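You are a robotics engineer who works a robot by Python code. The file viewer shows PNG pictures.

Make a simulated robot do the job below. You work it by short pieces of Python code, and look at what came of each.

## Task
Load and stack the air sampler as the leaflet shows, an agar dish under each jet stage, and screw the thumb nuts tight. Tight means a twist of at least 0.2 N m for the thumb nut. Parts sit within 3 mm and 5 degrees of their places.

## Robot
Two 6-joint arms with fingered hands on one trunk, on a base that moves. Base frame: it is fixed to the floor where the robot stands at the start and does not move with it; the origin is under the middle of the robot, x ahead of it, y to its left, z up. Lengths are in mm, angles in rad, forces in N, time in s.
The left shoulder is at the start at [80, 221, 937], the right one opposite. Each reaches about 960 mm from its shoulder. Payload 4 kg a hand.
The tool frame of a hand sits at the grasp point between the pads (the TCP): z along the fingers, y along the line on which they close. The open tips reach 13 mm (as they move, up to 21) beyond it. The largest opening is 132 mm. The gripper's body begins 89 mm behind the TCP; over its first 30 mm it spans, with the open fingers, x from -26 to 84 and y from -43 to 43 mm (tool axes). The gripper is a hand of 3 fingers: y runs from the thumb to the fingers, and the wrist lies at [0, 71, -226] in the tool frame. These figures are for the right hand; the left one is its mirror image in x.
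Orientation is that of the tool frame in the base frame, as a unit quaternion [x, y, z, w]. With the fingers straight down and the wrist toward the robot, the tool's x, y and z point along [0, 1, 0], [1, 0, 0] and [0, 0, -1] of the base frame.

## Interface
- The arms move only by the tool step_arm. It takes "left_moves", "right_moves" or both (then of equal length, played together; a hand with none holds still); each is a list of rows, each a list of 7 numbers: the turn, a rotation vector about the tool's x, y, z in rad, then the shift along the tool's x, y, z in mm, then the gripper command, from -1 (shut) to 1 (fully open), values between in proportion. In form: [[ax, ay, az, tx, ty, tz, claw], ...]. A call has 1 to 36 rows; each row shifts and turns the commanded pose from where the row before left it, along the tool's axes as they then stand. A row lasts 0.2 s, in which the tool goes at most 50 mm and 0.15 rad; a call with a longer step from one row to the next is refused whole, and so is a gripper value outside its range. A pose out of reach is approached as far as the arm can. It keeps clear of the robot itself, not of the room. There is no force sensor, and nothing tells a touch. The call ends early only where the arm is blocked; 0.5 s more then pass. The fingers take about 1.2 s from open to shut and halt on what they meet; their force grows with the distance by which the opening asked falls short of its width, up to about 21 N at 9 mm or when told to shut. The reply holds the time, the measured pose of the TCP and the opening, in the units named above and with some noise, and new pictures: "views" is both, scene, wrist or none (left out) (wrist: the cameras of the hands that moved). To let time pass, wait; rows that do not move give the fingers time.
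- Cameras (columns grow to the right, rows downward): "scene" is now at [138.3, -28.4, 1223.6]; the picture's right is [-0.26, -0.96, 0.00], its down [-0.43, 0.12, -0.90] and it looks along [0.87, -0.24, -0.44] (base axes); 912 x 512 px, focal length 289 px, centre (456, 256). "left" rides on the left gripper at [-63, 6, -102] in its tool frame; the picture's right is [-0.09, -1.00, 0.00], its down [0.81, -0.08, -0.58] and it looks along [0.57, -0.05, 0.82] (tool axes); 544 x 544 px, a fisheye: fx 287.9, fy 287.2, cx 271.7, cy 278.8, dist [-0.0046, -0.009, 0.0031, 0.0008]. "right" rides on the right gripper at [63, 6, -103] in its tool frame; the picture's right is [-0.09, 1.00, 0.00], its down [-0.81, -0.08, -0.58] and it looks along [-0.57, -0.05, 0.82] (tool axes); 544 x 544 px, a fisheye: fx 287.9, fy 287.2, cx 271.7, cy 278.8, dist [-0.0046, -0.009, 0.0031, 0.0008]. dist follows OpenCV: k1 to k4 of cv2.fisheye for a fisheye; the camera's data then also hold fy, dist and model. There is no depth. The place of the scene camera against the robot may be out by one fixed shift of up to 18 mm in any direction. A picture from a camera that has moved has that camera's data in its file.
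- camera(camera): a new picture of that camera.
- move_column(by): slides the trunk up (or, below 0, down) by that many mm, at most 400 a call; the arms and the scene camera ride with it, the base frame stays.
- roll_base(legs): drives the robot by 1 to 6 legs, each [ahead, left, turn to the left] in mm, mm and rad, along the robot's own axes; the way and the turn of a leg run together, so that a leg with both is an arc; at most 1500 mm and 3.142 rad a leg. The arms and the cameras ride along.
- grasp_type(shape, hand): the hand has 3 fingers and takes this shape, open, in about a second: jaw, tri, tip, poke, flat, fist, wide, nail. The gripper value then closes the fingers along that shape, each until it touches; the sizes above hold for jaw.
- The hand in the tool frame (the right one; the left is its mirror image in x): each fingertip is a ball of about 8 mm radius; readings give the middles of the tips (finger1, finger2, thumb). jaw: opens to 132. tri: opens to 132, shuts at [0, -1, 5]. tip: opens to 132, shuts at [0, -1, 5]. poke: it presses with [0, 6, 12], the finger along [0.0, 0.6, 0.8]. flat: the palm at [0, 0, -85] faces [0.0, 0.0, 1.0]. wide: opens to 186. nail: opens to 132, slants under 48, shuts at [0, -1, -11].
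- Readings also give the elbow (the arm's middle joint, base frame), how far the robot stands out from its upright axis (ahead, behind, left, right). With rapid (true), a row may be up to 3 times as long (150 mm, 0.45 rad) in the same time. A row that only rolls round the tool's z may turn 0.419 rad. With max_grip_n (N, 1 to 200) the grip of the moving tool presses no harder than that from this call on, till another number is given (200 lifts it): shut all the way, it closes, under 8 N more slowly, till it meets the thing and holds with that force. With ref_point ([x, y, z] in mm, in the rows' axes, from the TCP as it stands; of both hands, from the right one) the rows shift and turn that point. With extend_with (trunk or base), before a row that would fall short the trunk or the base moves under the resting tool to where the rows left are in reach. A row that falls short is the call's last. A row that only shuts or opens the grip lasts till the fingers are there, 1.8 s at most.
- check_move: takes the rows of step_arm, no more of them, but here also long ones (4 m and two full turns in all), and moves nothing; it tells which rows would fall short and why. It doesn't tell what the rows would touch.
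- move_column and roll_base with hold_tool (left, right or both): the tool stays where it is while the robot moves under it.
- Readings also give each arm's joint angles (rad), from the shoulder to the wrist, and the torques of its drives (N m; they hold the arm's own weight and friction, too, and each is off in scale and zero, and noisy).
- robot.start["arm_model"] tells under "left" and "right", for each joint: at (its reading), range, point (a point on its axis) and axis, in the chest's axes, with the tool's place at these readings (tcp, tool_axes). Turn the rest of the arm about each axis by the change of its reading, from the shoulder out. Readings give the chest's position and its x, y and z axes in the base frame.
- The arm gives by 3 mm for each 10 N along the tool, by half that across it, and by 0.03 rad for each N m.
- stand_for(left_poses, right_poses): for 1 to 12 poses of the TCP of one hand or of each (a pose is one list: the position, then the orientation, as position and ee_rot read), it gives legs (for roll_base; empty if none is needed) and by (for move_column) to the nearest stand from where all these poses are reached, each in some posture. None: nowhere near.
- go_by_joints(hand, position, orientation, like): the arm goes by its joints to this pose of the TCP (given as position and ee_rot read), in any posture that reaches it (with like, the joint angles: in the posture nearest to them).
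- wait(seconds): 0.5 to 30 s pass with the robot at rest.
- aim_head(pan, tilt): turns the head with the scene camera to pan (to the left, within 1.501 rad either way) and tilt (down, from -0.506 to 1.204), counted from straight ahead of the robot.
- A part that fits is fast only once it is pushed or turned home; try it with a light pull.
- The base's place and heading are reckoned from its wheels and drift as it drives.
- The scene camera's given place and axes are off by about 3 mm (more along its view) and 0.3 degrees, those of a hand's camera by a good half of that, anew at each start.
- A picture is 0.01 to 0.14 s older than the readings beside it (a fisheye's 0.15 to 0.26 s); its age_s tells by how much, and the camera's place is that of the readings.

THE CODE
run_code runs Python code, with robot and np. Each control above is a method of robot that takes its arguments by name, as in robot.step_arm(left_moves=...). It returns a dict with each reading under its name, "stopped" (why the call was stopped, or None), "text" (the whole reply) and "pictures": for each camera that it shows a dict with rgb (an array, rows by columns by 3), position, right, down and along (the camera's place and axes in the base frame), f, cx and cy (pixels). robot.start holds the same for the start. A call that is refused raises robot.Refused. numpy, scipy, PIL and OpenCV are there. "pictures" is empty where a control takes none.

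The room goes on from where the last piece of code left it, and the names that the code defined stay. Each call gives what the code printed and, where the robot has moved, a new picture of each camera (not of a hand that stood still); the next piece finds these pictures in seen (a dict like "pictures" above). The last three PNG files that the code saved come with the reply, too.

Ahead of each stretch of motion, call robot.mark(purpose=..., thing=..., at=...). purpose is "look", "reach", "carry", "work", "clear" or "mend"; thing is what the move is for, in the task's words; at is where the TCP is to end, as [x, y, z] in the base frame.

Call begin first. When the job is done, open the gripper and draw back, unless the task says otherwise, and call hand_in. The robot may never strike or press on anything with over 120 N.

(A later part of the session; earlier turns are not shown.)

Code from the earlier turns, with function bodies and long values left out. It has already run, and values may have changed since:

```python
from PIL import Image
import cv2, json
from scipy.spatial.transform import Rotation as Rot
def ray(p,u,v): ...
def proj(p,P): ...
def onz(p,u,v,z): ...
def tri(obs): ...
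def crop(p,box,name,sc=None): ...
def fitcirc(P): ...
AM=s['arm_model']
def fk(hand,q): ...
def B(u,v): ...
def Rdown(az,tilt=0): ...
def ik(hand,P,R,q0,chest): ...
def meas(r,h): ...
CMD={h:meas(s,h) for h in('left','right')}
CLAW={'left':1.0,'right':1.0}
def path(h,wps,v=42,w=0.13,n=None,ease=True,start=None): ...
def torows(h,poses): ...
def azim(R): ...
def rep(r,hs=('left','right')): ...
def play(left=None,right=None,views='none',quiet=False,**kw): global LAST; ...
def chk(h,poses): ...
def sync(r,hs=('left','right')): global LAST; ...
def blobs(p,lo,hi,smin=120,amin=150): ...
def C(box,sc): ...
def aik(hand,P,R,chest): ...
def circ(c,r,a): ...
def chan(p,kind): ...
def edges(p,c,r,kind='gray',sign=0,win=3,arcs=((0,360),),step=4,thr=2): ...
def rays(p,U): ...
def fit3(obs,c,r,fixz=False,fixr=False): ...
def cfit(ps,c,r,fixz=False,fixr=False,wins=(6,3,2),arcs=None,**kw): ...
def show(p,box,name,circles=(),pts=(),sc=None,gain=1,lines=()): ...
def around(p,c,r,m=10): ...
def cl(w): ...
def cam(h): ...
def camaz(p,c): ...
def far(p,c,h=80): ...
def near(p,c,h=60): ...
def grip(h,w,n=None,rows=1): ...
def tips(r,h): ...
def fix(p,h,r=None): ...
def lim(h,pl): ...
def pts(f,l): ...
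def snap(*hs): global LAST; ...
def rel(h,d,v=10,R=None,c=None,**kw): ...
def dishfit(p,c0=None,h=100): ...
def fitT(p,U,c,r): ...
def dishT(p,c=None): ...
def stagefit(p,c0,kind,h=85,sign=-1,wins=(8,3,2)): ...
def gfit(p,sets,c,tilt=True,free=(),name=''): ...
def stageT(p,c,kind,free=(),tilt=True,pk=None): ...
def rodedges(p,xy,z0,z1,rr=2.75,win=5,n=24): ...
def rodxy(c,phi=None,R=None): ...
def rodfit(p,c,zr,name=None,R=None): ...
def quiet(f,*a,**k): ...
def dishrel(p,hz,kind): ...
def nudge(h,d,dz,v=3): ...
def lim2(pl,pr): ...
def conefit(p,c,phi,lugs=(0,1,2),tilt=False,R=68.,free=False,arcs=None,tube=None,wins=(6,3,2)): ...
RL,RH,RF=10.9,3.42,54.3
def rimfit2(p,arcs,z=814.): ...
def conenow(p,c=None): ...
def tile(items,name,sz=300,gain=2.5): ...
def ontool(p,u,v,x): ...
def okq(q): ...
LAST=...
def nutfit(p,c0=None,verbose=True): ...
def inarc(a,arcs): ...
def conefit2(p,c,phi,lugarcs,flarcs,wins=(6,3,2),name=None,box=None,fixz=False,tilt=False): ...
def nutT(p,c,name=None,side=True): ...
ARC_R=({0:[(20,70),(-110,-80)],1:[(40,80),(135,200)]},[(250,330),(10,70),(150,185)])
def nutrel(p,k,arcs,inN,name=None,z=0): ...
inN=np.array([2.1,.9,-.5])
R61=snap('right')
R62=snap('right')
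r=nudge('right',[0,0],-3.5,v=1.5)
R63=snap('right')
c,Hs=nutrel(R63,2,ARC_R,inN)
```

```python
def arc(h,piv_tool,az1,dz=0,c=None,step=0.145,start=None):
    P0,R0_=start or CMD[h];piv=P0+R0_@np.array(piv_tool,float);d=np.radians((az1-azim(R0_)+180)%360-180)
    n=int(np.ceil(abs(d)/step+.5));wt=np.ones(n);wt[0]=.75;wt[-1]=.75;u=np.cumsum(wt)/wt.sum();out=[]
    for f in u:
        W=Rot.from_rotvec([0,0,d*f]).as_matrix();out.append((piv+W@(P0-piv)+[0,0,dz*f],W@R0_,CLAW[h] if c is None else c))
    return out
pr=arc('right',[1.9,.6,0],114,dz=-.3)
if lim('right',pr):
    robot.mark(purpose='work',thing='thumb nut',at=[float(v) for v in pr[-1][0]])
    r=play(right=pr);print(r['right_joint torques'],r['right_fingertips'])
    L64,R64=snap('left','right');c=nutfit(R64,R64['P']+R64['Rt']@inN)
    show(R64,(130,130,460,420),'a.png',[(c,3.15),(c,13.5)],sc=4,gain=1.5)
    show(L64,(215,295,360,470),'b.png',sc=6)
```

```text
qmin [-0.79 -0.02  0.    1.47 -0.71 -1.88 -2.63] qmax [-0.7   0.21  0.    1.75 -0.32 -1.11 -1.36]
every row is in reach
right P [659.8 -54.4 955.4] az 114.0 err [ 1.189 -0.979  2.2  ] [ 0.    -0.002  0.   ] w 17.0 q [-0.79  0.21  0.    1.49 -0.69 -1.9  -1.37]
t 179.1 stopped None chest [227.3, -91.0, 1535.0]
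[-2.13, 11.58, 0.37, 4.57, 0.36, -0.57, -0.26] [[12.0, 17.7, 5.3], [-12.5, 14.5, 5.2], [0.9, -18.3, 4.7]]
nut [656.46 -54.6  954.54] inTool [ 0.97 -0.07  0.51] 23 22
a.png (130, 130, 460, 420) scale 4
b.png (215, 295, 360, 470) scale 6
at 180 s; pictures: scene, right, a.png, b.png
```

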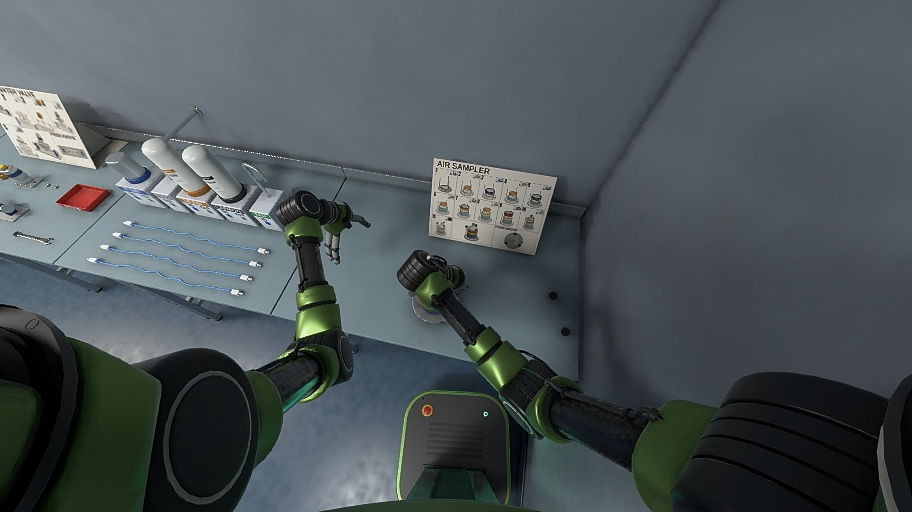

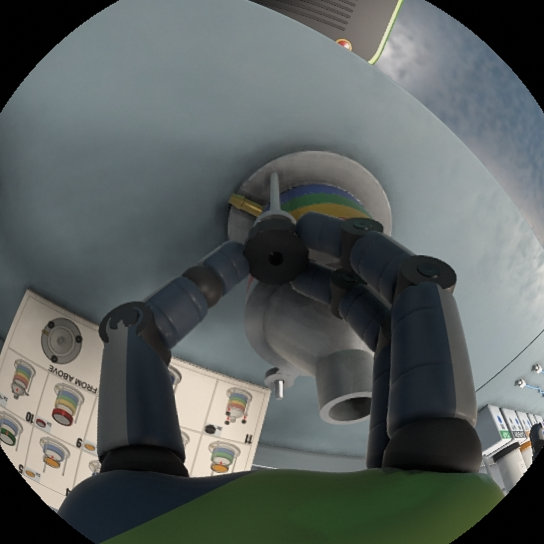

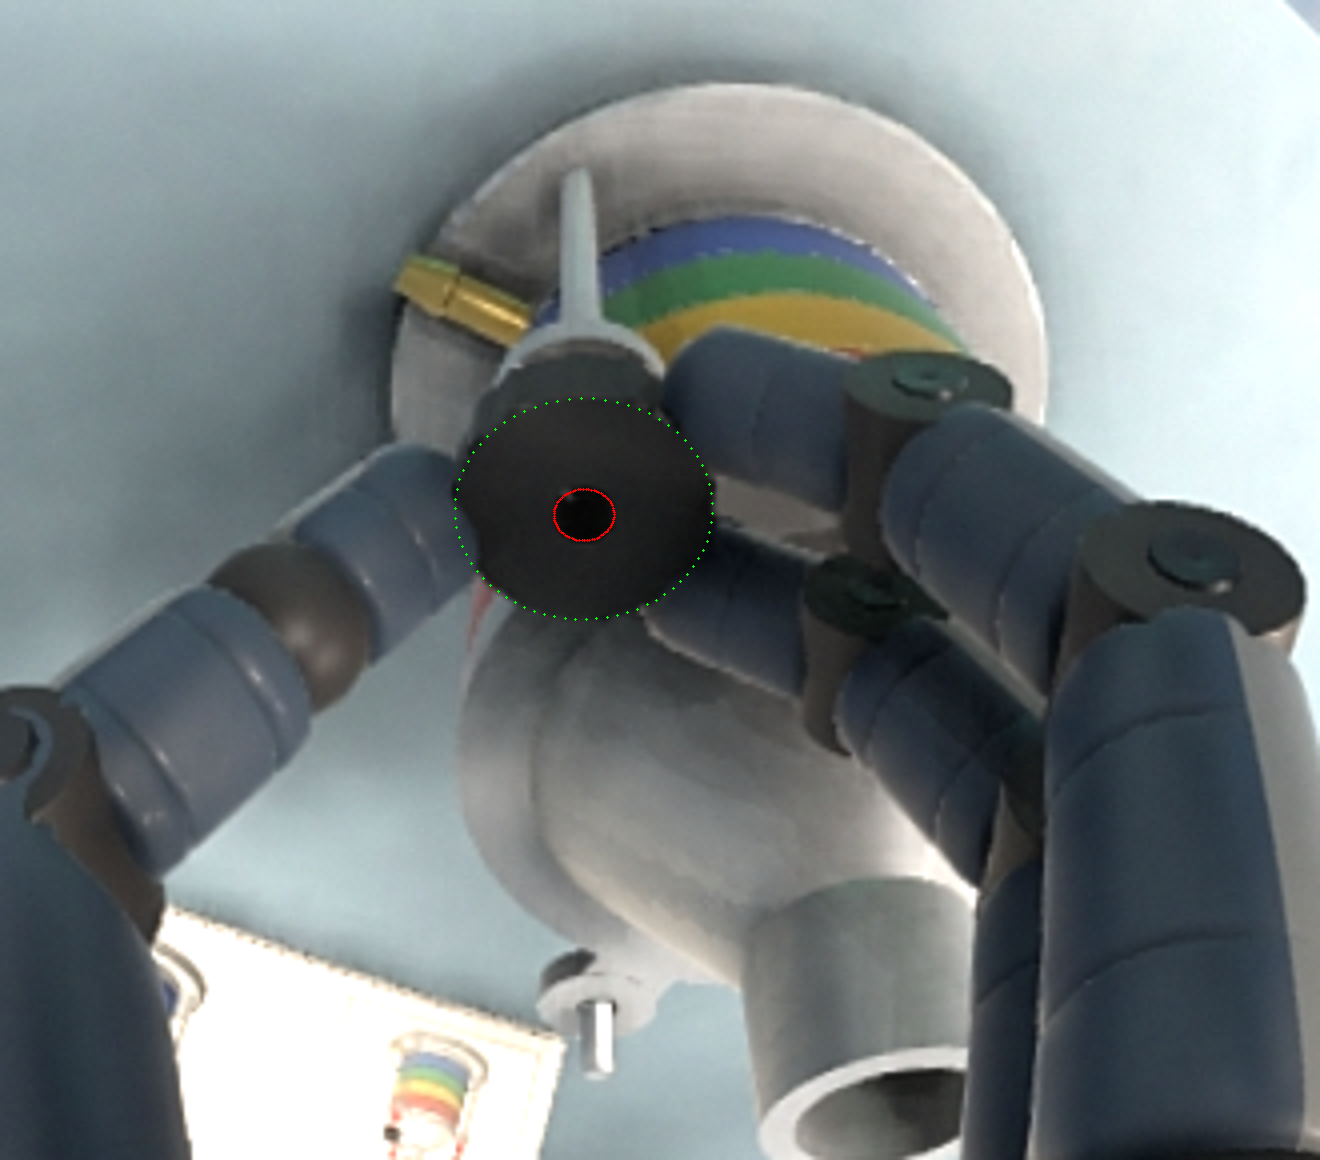

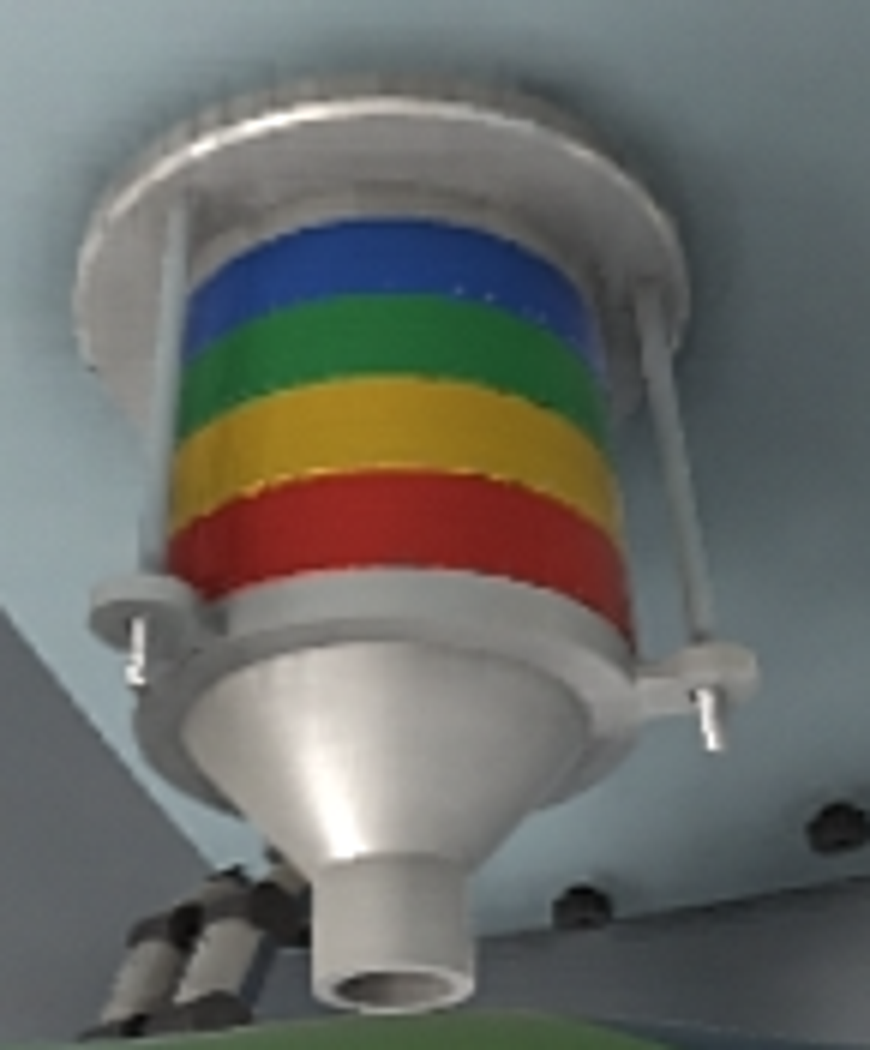

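```python
def roll(h,az1,c,step=.3,shift=None):
    P0,R0_=CMD[h];d=np.radians((az1-azim(R0_)+180)%360-180);n=int(np.ceil(abs(d)/step+.5));wt=np.ones(n);wt[0]=.75;wt[-1]=.75;u=np.cumsum(wt)/wt.sum()
    P=P0 if shift is None else P0+shift
    return [(P,Rot.from_rotvec([0,0,d*f]).as_matrix()@R0_,c) for f in u]
def torows(h,poses):
    P,R=CMD[h];rows=[]
    for p,r,c in poses:
        a=Rot.from_matrix(R.T@r).as_rotvec();t=R.T@(p-P);a[np.abs(a)<1e-7]=0;t[np.abs(t)<1e-6]=0
        rows.append([*map(float,a),*map(float,t),float(np.clip(c,-1,1))]);P,R=p,r
    return rows
P0,R0_=CMD['right'];sh=R0_@[1.3,.2,0]+[.4,-.3,.5];OP=cl(39)
pr=[(P0,R0_,OP),(P0+sh,R0_,OP)]+roll('right',200,OP,shift=sh)
print(np.array(torows('right',pr)))
r=play(right=pr)
R65=snap('right');c,Hs=nutrel(R65,2,ARC_R,np.array([0,0,-1.]));nutT(R65,c)
show(R65,(215,180,335,300),'a.png',[(c,3.15),(Hs[2],RL)],sc=8,gain=2)
```

```text
[[ 0.     0.     0.     0.     0.     0.    -0.409]
 [ 0.     0.     0.     1.057 -0.237 -0.5   -0.409]
 [ 0.     0.    -0.205  0.     0.     0.    -0.409]
 [ 0.     0.    -0.273  0.     0.     0.    -0.409]
 [ 0.     0.    -0.273  0.     0.     0.    -0.409]
 [ 0.     0.    -0.273  0.     0.     0.    -0.409]
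 [ 0.     0.    -0.273  0.     0.     0.    -0.409]
 [ 0.     0.    -0.205  0.     0.     0.    -0.409]]
right P [656.7 -55.7 953.8] az 200.0 err [-1.042 -1.633  0.1  ] [-0.004 -0.002 -0.001] w 38.3 q [-0.69 -0.03  0.    1.77 -0.25 -1.08 -2.76]
t 183.3 stopped None chest [225.6, -90.1, 1535.4]
cone [699.64  -0.51 934.97] phi -9.62 tilt [0. 0.] res 0.09 82
nut fit-lug [ 0.13  0.46 19.69]  at known grip height [-0.02  1.03 18.76] inTool [-1.43 -0.68 -1.93] rod lat 0.60 (w 4.3) az 196
nutT [656.87 -54.07 957.43] tilt [-0.3  2.2] dr [] res [(30, 0.02, 0.04), (23, -0.01, 0.11), (24, -0.02, 0.02), (11, 0.44, 0.44)] inTool [ 0.3  -0.55 -4.7 ]
a.png (215, 180, 335, 300) scale 8
at 184 s; pictures: scene, right, a.png
```

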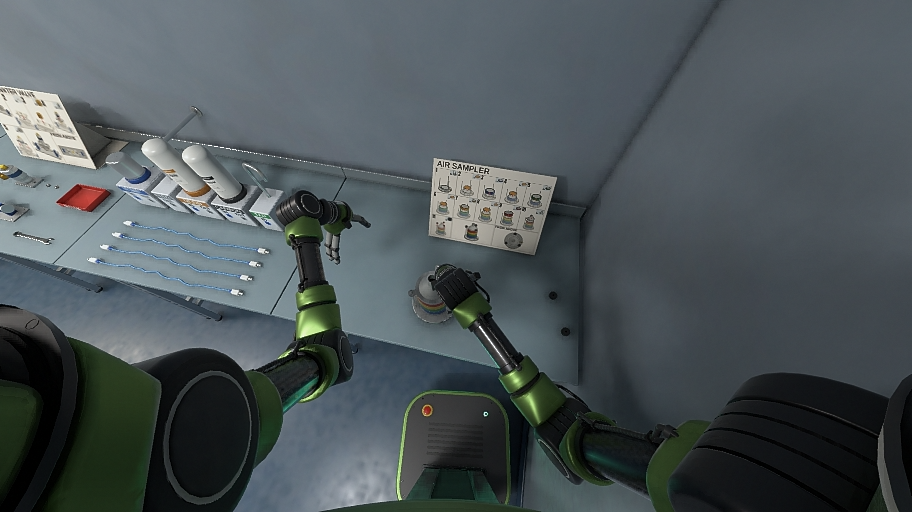

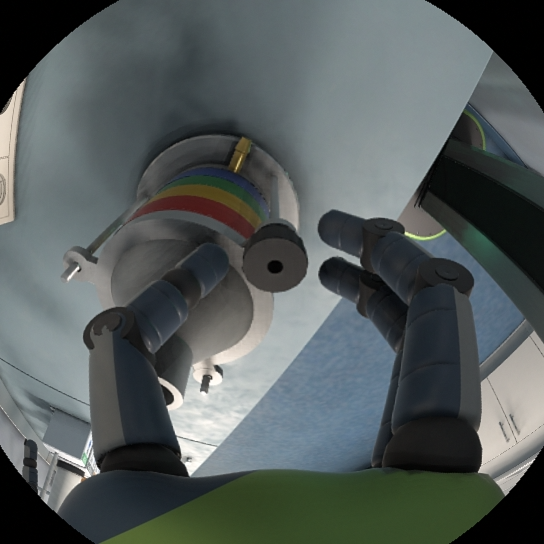

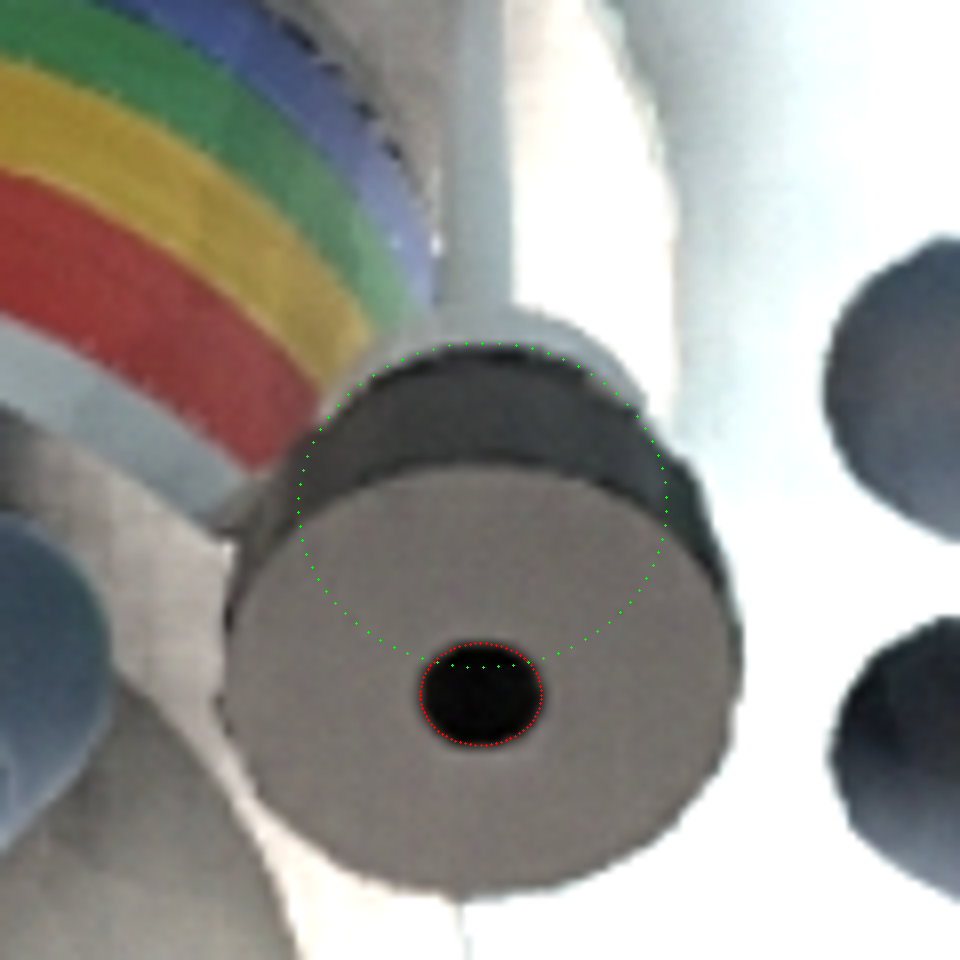

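```python
def strokes(n,a0,a1,dz=0,shift=None,step=.25,n_=None,h='right',last_back=True):
    keep=(CMD[h],CLAW[h]);ps=[]
    def add(l):
        ps.extend(l);CMD[h]=(l[-1][0],l[-1][1])
    for i in range(n):
        if (i==0 and shift is not None) or (dz and i==0):
            add([(CMD[h][0]+(np.array(shift) if shift is not None else 0)+[0,0,dz],CMD[h][1],OP)])
        add([(CMD[h][0],CMD[h][1],-1.)]);add(roll(h,a1,-1.,step));add([(CMD[h][0],CMD[h][1],OP)])
        if last_back or i<n-1: add(roll(h,a0,OP,.34))
    CMD[h],CLAW[h]=keep
    return play(**{h:ps},quiet=True,**({} if n_ is None else dict(max_grip_n=n_)))
def nuth(p,k,arcs,guess=(0,0,-1.)):
    c=nutfit(p,p['P']+p['Rt']@np.array(guess),False);O=np.array(p['position'])
    ch,_=quiet(cfit,[p],c,3.15,kind='gray',sign=1,wins=(3,2),fixz=True,step=10,thr=.5)
    x,Hs=quiet(conefit2,p,[699.6,-.8,935.3],np.radians(-9.7),*arcs)
    xt,_=quiet(conefit2,p,x[:3],x[3],*arcs,tilt=True)
    d=ch-O;t=((Hs[k]-O)[:2]@d[:2])/(d[:2]@d[:2]);X=O+d*t
    print('t %.0f'%LAST['time'],'nut top over lug %.2f'%(X[2]-Hs[k][2]),'(size fit %.2f)'%(c[2]-Hs[k][2]),'inTool',(p['Rt'].T@(X-p['P'])).round(2),'cone',x[:3].round(1),'phi %.1f'%np.degrees(x[3]),'tilt',np.degrees(xt[4:]).round(2));return X,Hs
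nuth(R63,2,ARC_R,(2,.5,0));nuth(R65,2,ARC_R)
for i in range(2):
    r=strokes(2,200,114,shift=[.1,1.2,0] if i==0 else None,n_=10)
    if r['stopped']: break
    R66=snap('right');X,Hs=nuth(R66,2,ARC_R)
rep(LAST,['right'])
```

```text
t 184 nut top over lug 20.52 (size fit 19.76) inTool [ 1.98  0.39 -1.2 ] cone [699.1  -0.1 935.3] phi -9.7 tilt [0.2  0.16]
t 184 nut top over lug 20.38 (size fit 19.69) inTool [-1.02 -0.63 -2.62] cone [699.6  -0.5 935. ] phi -9.6 tilt [0.78 0.9 ]
t 194 nut top over lug 19.83 (size fit 19.00) inTool [ 0.07  0.64 -1.65] cone [699.5  -0.7 935.8] phi -9.7 tilt [0.08 0.13]
t 204 nut top over lug 19.31 (size fit 18.16) inTool [-0.18  0.99 -1.01] cone [699.5  -0.7 935.7] phi -10.1 tilt [0.03 0.1 ]
right P [657.4 -53.6 953.7] az 199.8 err [-0.442 -0.733  0.   ] [ 0.002 -0.001 -0.004] w 37.8 q [-0.69 -0.03  0.    1.77 -0.24 -1.08 -2.76]
t 204.1 stopped None chest [225.5, -90.4, 1535.4]
at 204 s; pictures: scene
```

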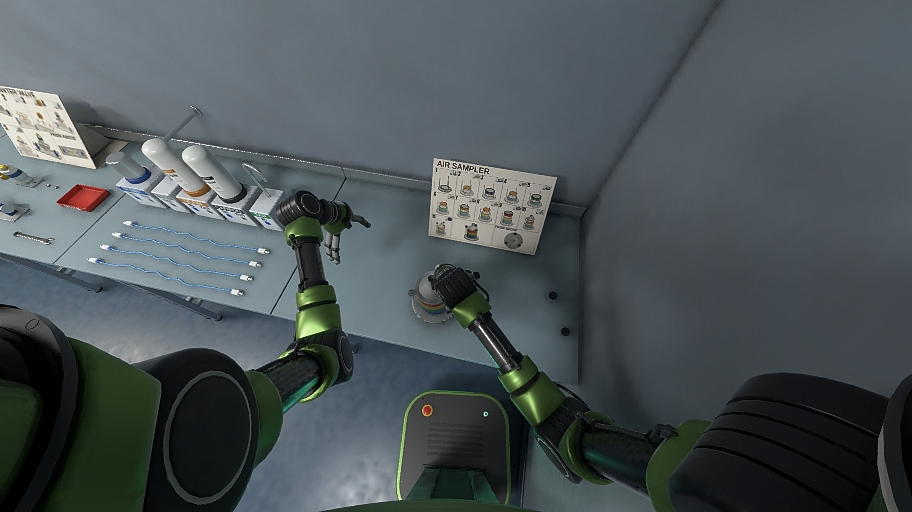

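```python
hprev=19.31
for i in range(4):
    r=strokes(2,202,110,dz=-.55,n_=10,step=.28)
    if r['stopped']: break
    R66=snap('right');X,Hs=nuth(R66,2,ARC_R);hh=X[2]-Hs[2][2]
    if hprev-hh<.3 or hh<17.3: break
    hprev=hh
rep(LAST,['right']);L66=fix(cam('left'),'left')
show(R66,(215,180,335,300),'a.png',sc=8,gain=2)
show(L66,(215,380,360,470),'b.png',sc=9)
```

```text
t 215 nut top over lug 17.84 (size fit 18.70) inTool [-1.39  0.61  0.55] cone [698.7  -0.4 934.7] phi -10.2 tilt [0.33 0.11]
t 226 nut top over lug 17.45 (size fit 18.08) inTool [-1.46  0.62 -0.24] cone [699.8   0.9 934.6] phi -10.2 tilt [0.15 0.16]
t 236 nut top over lug 16.72 (size fit 17.63) inTool [-1.04  0.67  1.07] cone [699.4  -0.6 934.9] phi -10.3 tilt [ 0.13 -0.02]
right P [657.9 -53.8 953.8] az 202.2 err [ 0.058 -0.933  1.75 ] [-0.004 -0.002  0.003] w 37.6 q [-0.69 -0.03  0.    1.77 -0.22 -1.07 -2.81]
t 236.3 stopped None chest [225.3, -90.5, 1535.4]
a.png (215, 180, 335, 300) scale 8
b.png (215, 380, 360, 470) scale 9
at 236 s; pictures: scene, a.png, b.png
```

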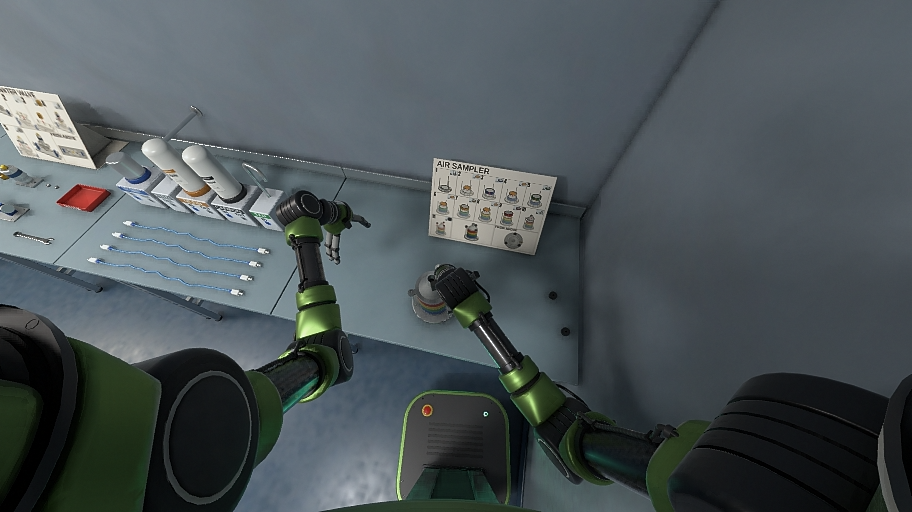

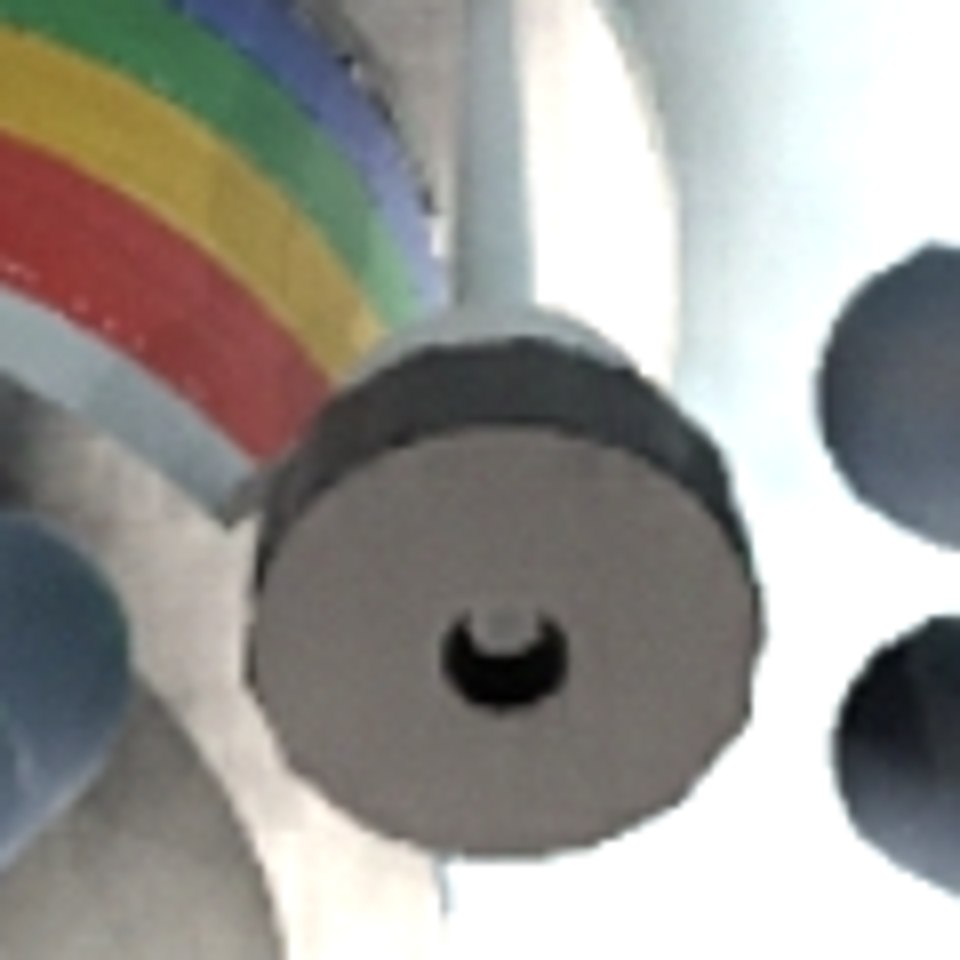

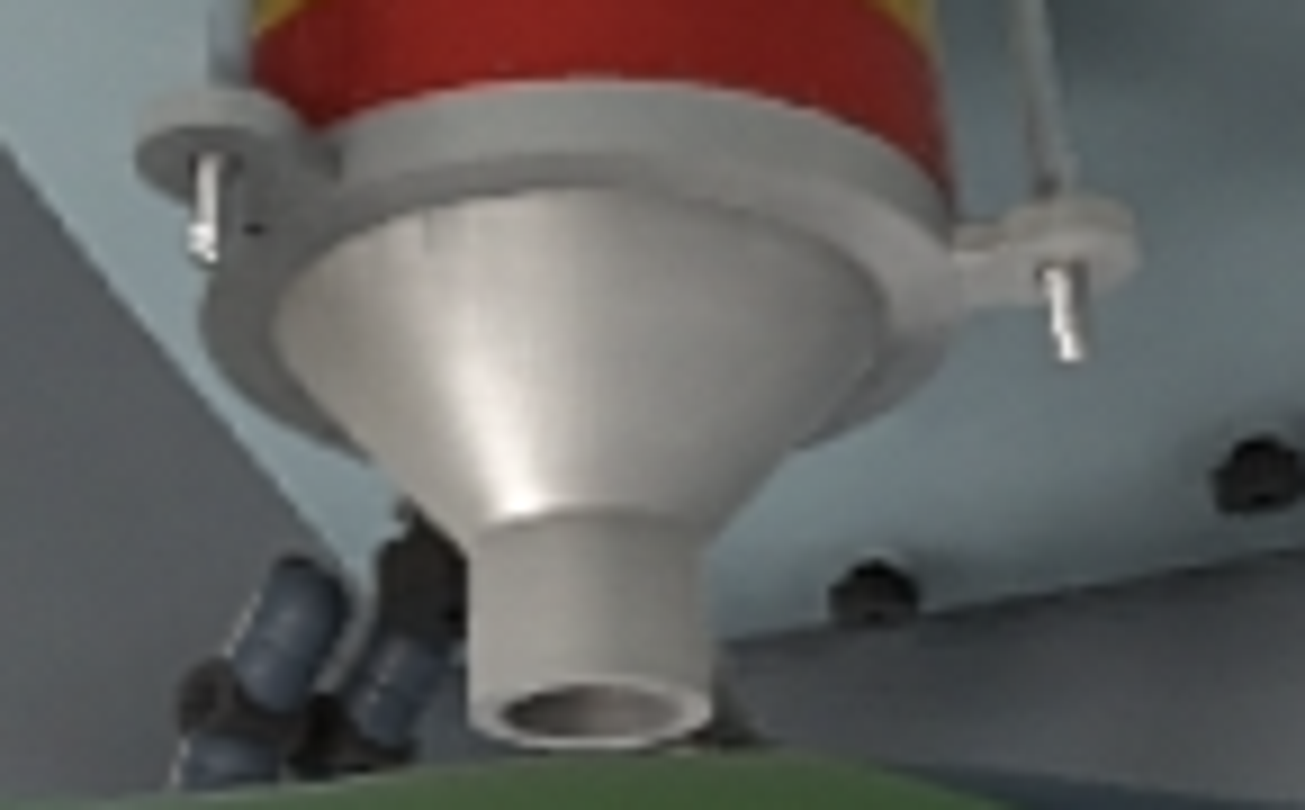

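```python
def axes_now(r,h='right'):
    q=np.array(r[h+'_joint angles']);a=AM[h];T=np.eye(3);out=[]
    for i in range(7):
        ax=np.array(a['axis'][i]);out.append(T@ax)
        if np.linalg.norm(ax)>.5: T=T@Rot.from_rotvec(ax/np.linalg.norm(ax)*(q[i]-a['at'][i])).as_matrix()
    return np.array(out)
def twist(r,dtq,h='right'):
    """clockwise (seen from above) twist the hand applies, from wrist torque differences"""
    M=np.linalg.solve(axes_now(r,h)[4:],dtq[4:]);rv=meas(r,h)[1]@np.array([0,-71,226.]);return -(M@rv)/rv[2]
def tq(n=1,h='right'):
    global LAST
    o=[LAST[h+'_joint torques']]
    for i in range(n): LAST=robot.wait(seconds=.5);o.append(LAST[h+'_joint torques'])
    return np.mean(o,0)
def turnmeas(a1,force,step=.25,n=1,shift=None):
    P0,R0_=CMD['right'];pre=[]
    if shift is not None: P0=P0+np.array(shift);pre=[(P0,R0_,OP)]
    keep=CMD['right'];CMD['right']=(P0,R0_);ps=pre+[(P0,R0_,-1.)]+roll('right',a1,-1.,step);CMD['right']=keep
    r=play(right=ps,quiet=True,max_grip_n=force);t1=tq(n);p1=fix(cam('right'),'right');w=LAST['right_width'];ft=LAST['right_fingertips'];y1=azim(meas(LAST,'right')[1])
    r=play(right=[(CMD['right'][0],CMD['right'][1],OP)],quiet=True);t0=tq(n);p0=fix(cam('right'),'right');y0=azim(meas(LAST,'right')[1])
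    print('t %.0f'%LAST['time'],'held',t1[4:].round(2),'free',t0[4:].round(2),'twist %.2f'%twist(LAST,t1-t0),'yaw %.2f -> %.2f'%(y1,y0),'w',w,ft)
    return p1,p0
def back(a0): return play(right=roll('right',a0,OP,.34),quiet=True)
p1,p0=turnmeas(110,10,shift=[0,1,-1]);back(202);R67=snap('right');nuth(R67,2,ARC_R)
tile([(p1,(275,250),45),(p0,(275,250),45),(R66,(275,255),45),(R67,(275,255),45)],'a.png',gain=2.5)
```

```text
t 242 held [0.28 0.4  0.11] free [-0.35 -0.08 -0.14] twist 0.13 yaw 109.92 -> 110.28 w 21.0 [[12.4, 16.8, 4.1], [-11.9, 15.6, 5.7], [-0.2, -18.4, 2.3]]
t 244 nut top over lug 16.71 (size fit 16.29) inTool [-0.99  0.76 -0.44] cone [698.9  -0.3 935.4] phi -10.2 tilt [0.13 0.  ]
at 244 s; pictures: scene, a.png
```

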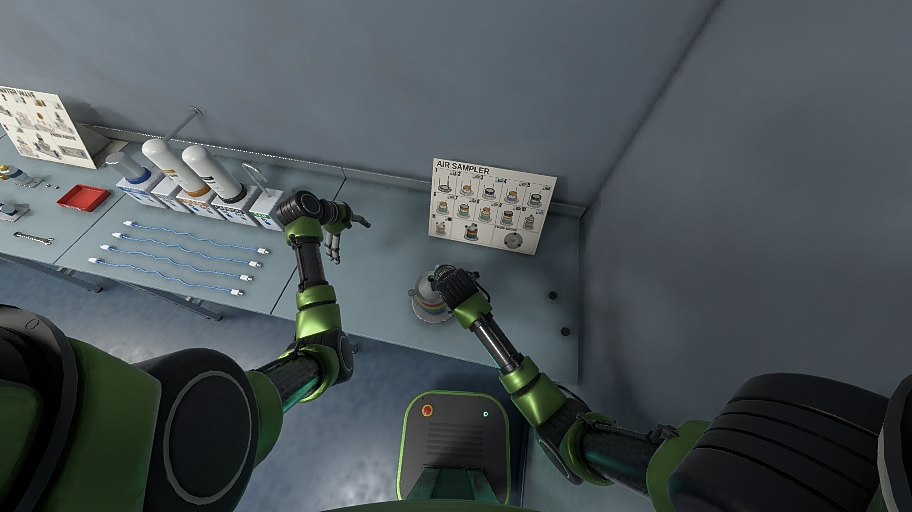

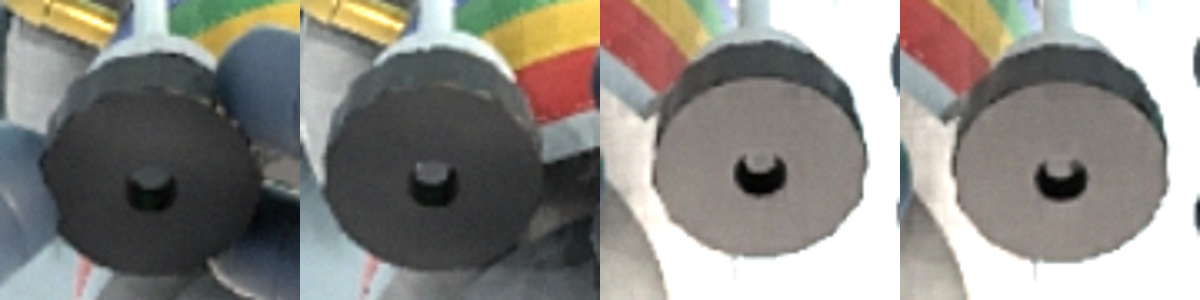

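```python
def knurl(p,c,arcs=None):
    c=np.array(c);a=camaz(p,c);U=edges(p,c,13.5,kind='gray',sign=1,arcs=arcs or((a+75,a+285),),win=3,step=1.5,thr=1)
    P=np.array([onz(p,u,v,c[2]) for u,v in U])-c;th=np.arctan2(P[:,1],P[:,0]);rr=np.hypot(P[:,0],P[:,1]);return th,rr
def spec(th,rr,ns):
    o=[]
    for n in ns:
        A=np.c_[np.ones_like(th),np.cos(th),np.sin(th),np.cos(2*th),np.sin(2*th),np.cos(n*th),np.sin(n*th)];k=np.linalg.lstsq(A,rr,rcond=None)[0]
        o.append((n,round(float(np.hypot(k[5],k[6])),3),round(float(np.degrees(np.arctan2(k[6],k[5]))/n%(360/n)),1)))
    return o
im=np.full((900,1100,3),255,np.uint8)
for i,p in enumerate((R65,R66,R67)):
    X,Hs=quiet(nuth,p,2,ARC_R);th,rr=knurl(p,X);print(sorted(spec(th,rr,range(6,40)),key=lambda t:-t[1])[:4])
    for t_,r_ in zip(th,rr): cv2.circle(im,(int(((np.degrees(t_)+10)%360)*4.5),int(150+300*i-(r_-13.5)*150)),2,(0,0,0),-1)
Image.fromarray(im).save('a.png')
```

```text
[(14, 0.102, 21.5), (13, 0.084, 17.0), (11, 0.064, 16.1), (16, 0.053, 19.0)]
[(14, 0.112, 22.2), (13, 0.085, 14.6), (16, 0.075, 0.9), (11, 0.07, 17.2)]
[(14, 0.115, 10.7), (13, 0.091, 4.9), (11, 0.08, 31.1), (12, 0.075, 6.1)]
at 244 s; pictures: a.png
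```

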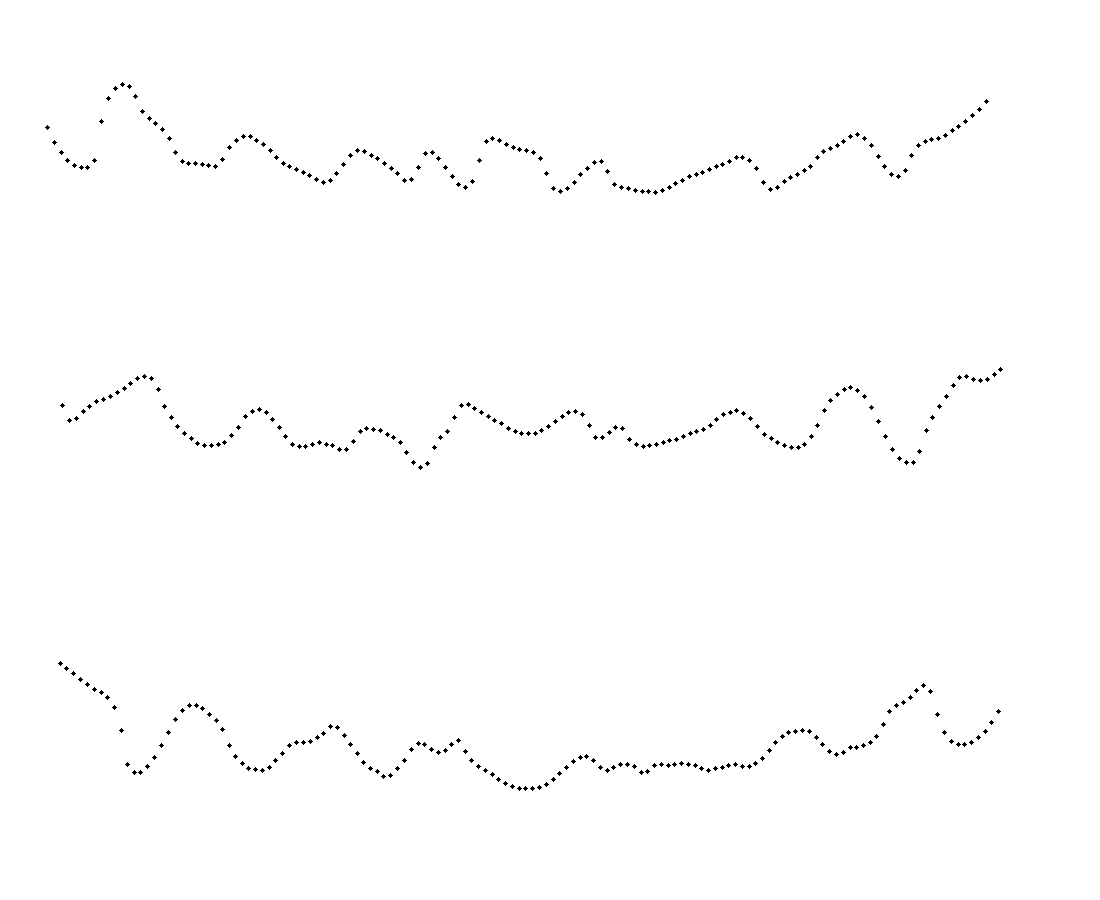

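```python
def phase(p,X,arcs=None):
    th,rr=knurl(p,X,arcs);n,a,ph=spec(th,rr,[14])[0];print('   ridge phase',ph,'amp',a);return ph
p1,p0=turnmeas(110,10);back(202);R68=snap('right');X,Hs=nuth(R68,2,ARC_R);phase(R68,X)
L68=fix(cam('left'),'left');show(L68,(215,380,360,470),'b.png',sc=9)
```

```text
t 249 held [ 0.68 -0.05 -0.12] free [-0.32 -0.12 -0.12] twist 0.08 yaw 109.92 -> 110.15 w 19.1 [[12.4, 18.3, 4.8], [-11.9, 16.8, 4.0], [0.3, -17.6, 3.7]]
t 251 nut top over lug 16.59 (size fit 15.82) inTool [-1.44  1.34  0.14] cone [698.6  -1.  935.2] phi -10.4 tilt [0.11 0.15]
   ridge phase 24.8 amp 0.079
b.png (215, 380, 360, 470) scale 9
at 251 s; pictures: scene, b.png
```

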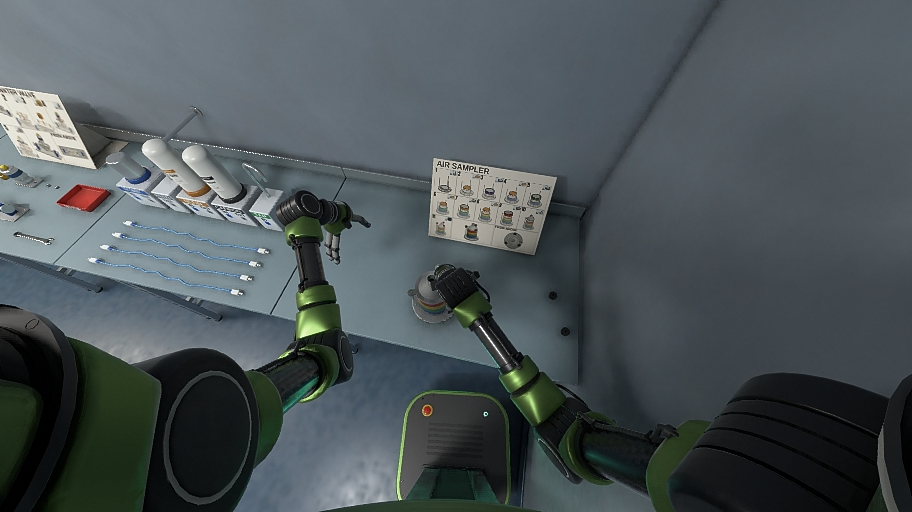

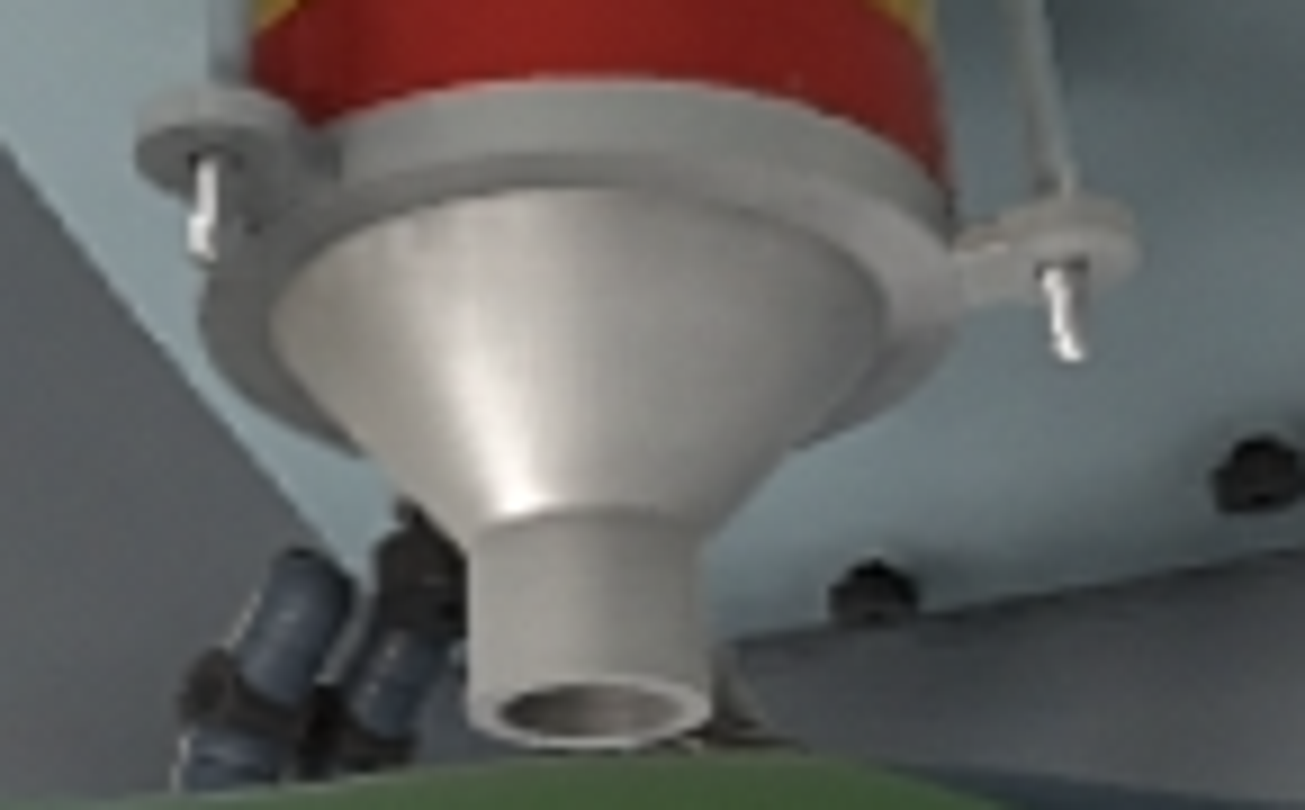

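```python
PER=360/14
def wrap(d): return (d+PER/2)%PER-PER/2
ph=24.8;sh=R68['Rt']@[-1.0,.7,0]+[0,0,-.3]
for i in range(6):
    r=strokes(1,202,110,shift=sh,n_=10,step=.28);sh=None
    if r['stopped']: break
    R69=snap('right');X,Hs=nuth(R69,2,ARC_R);p2=phase(R69,X);d=wrap(p2-ph);ph=p2;print('   step %.1f'%d)
    if abs(wrap(d+11.6))>3: break
L69=fix(cam('left'),'left');show(L69,(215,380,360,470),'b.png',sc=9);show(R69,(215,180,335,300),'a.png',sc=8,gain=2)
```

```text
t 257 nut top over lug 16.30 (size fit 16.08) inTool [-1.9   1.88  0.12] cone [698.4  -0.5 935.8] phi -11.0 tilt [0.14 0.16]
   ridge phase 16.7 amp 0.103
   step -8.1
b.png (215, 380, 360, 470) scale 9
a.png (215, 180, 335, 300) scale 8
at 257 s; pictures: scene, b.png, a.png
```

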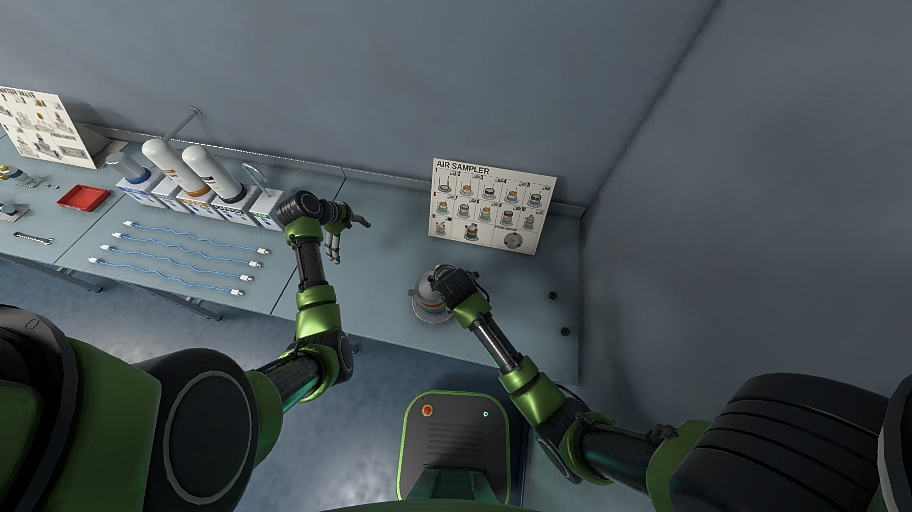

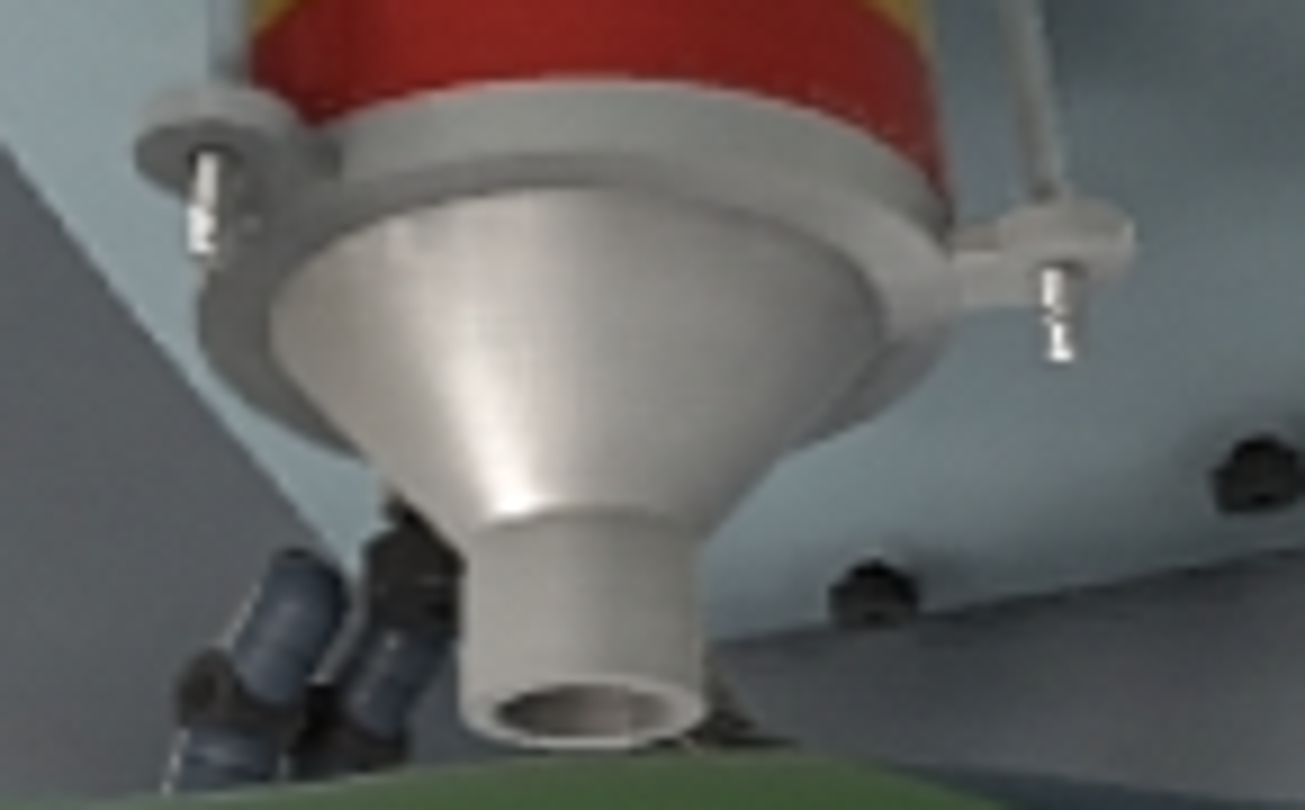

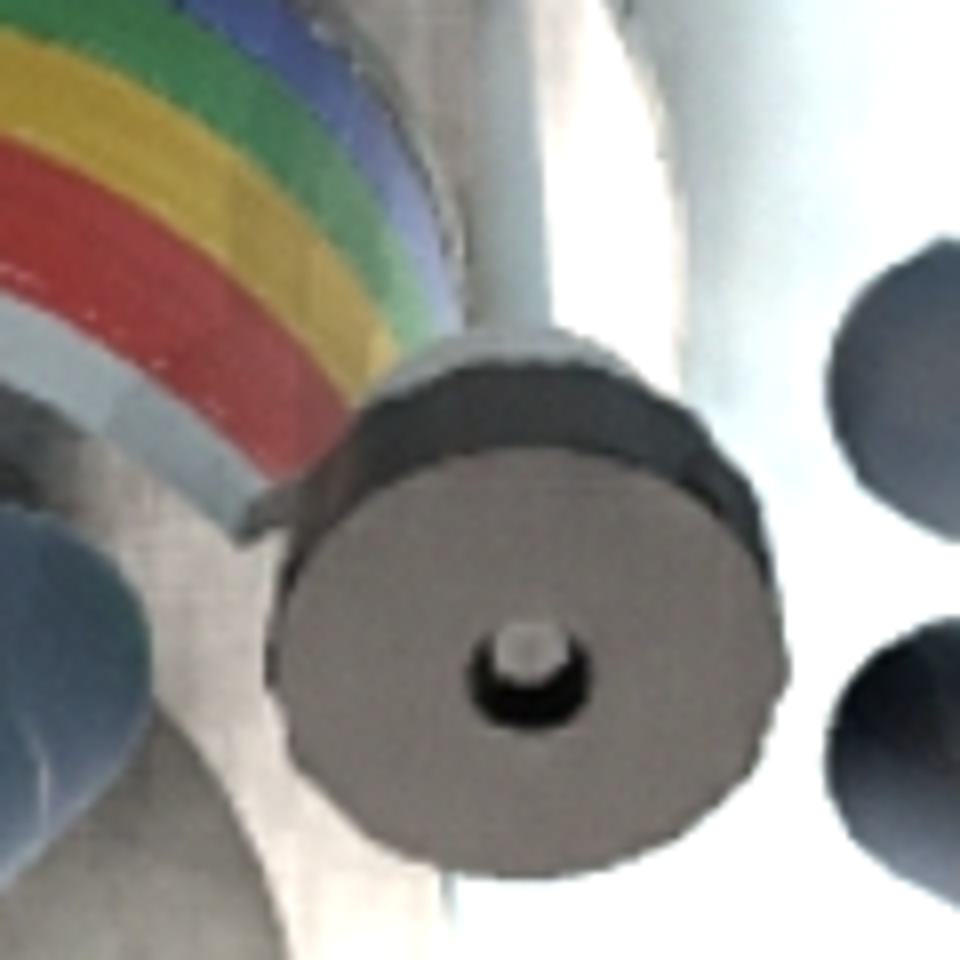

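```python
sh=R69['Rt']@[-1.6,1.5,0]
p1,p0=turnmeas(163,10,shift=sh,step=.15,n=2)
back(202);R70=snap('right');X,Hs=nuth(R70,2,ARC_R);p2=phase(R70,X);print('step',wrap(p2-ph),'free would be',wrap(-39+3.3));ph=p2
```

```text
t 263 held [ 0.34 -0.75 -0.27] free [-0.34  0.23 -0.11] twist 0.05 yaw 163.17 -> 163.17 w 16.9 [[12.4, 18.3, 4.3], [-12.3, 13.1, 4.8], [0.0, -18.0, 4.1]]
t 265 nut top over lug 18.17 (size fit 13.60) inTool [ 2.58  0.49 -3.28] cone [697.9  -2.3 937.1] phi -11.7 tilt [-0.73 -1.87]
   ridge phase 7.0 amp 0.15
step -9.7 free would be -9.985714285714288
at 265 s; pictures: scene
```

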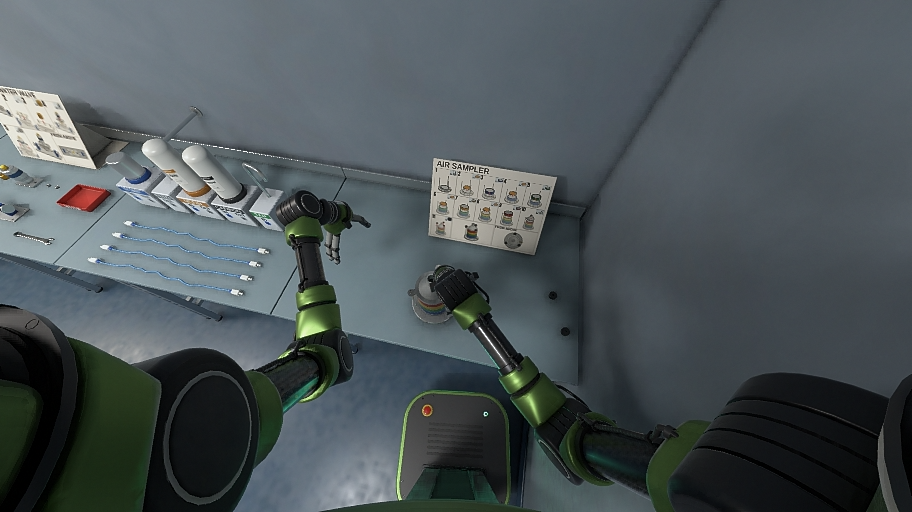

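```python
x,Hs=conefit2(R70,[698,-1.5,935.5],np.radians(-11.5),*ARC_R,name='a.png',box=(50,170,330,420),wins=(8,5,3,2))
xt,_=conefit2(R70,x[:3],x[3],*ARC_R,tilt=True)
print(R70['P'],R69['P'],CMD['right'][0])
L70=fix(cam('left'),'left');show(L70,(215,295,360,470),'b.png',sc=6)
```

```text
cone [698.48  -1.78 937.09] phi -11.11 tilt [0. 0.] res 0.25 80
a.png (50, 170, 330, 420) scale 3
cone [699.2   -0.91 937.31] phi -10.54 tilt [1.2  0.81] res 0.20 89
[653.165 -50.182 951.963] [655.677 -53.083 952.2  ] [654.824 -50.291 950.726]
b.png (215, 295, 360, 470) scale 6
at 265 s; pictures: a.png, b.png
```

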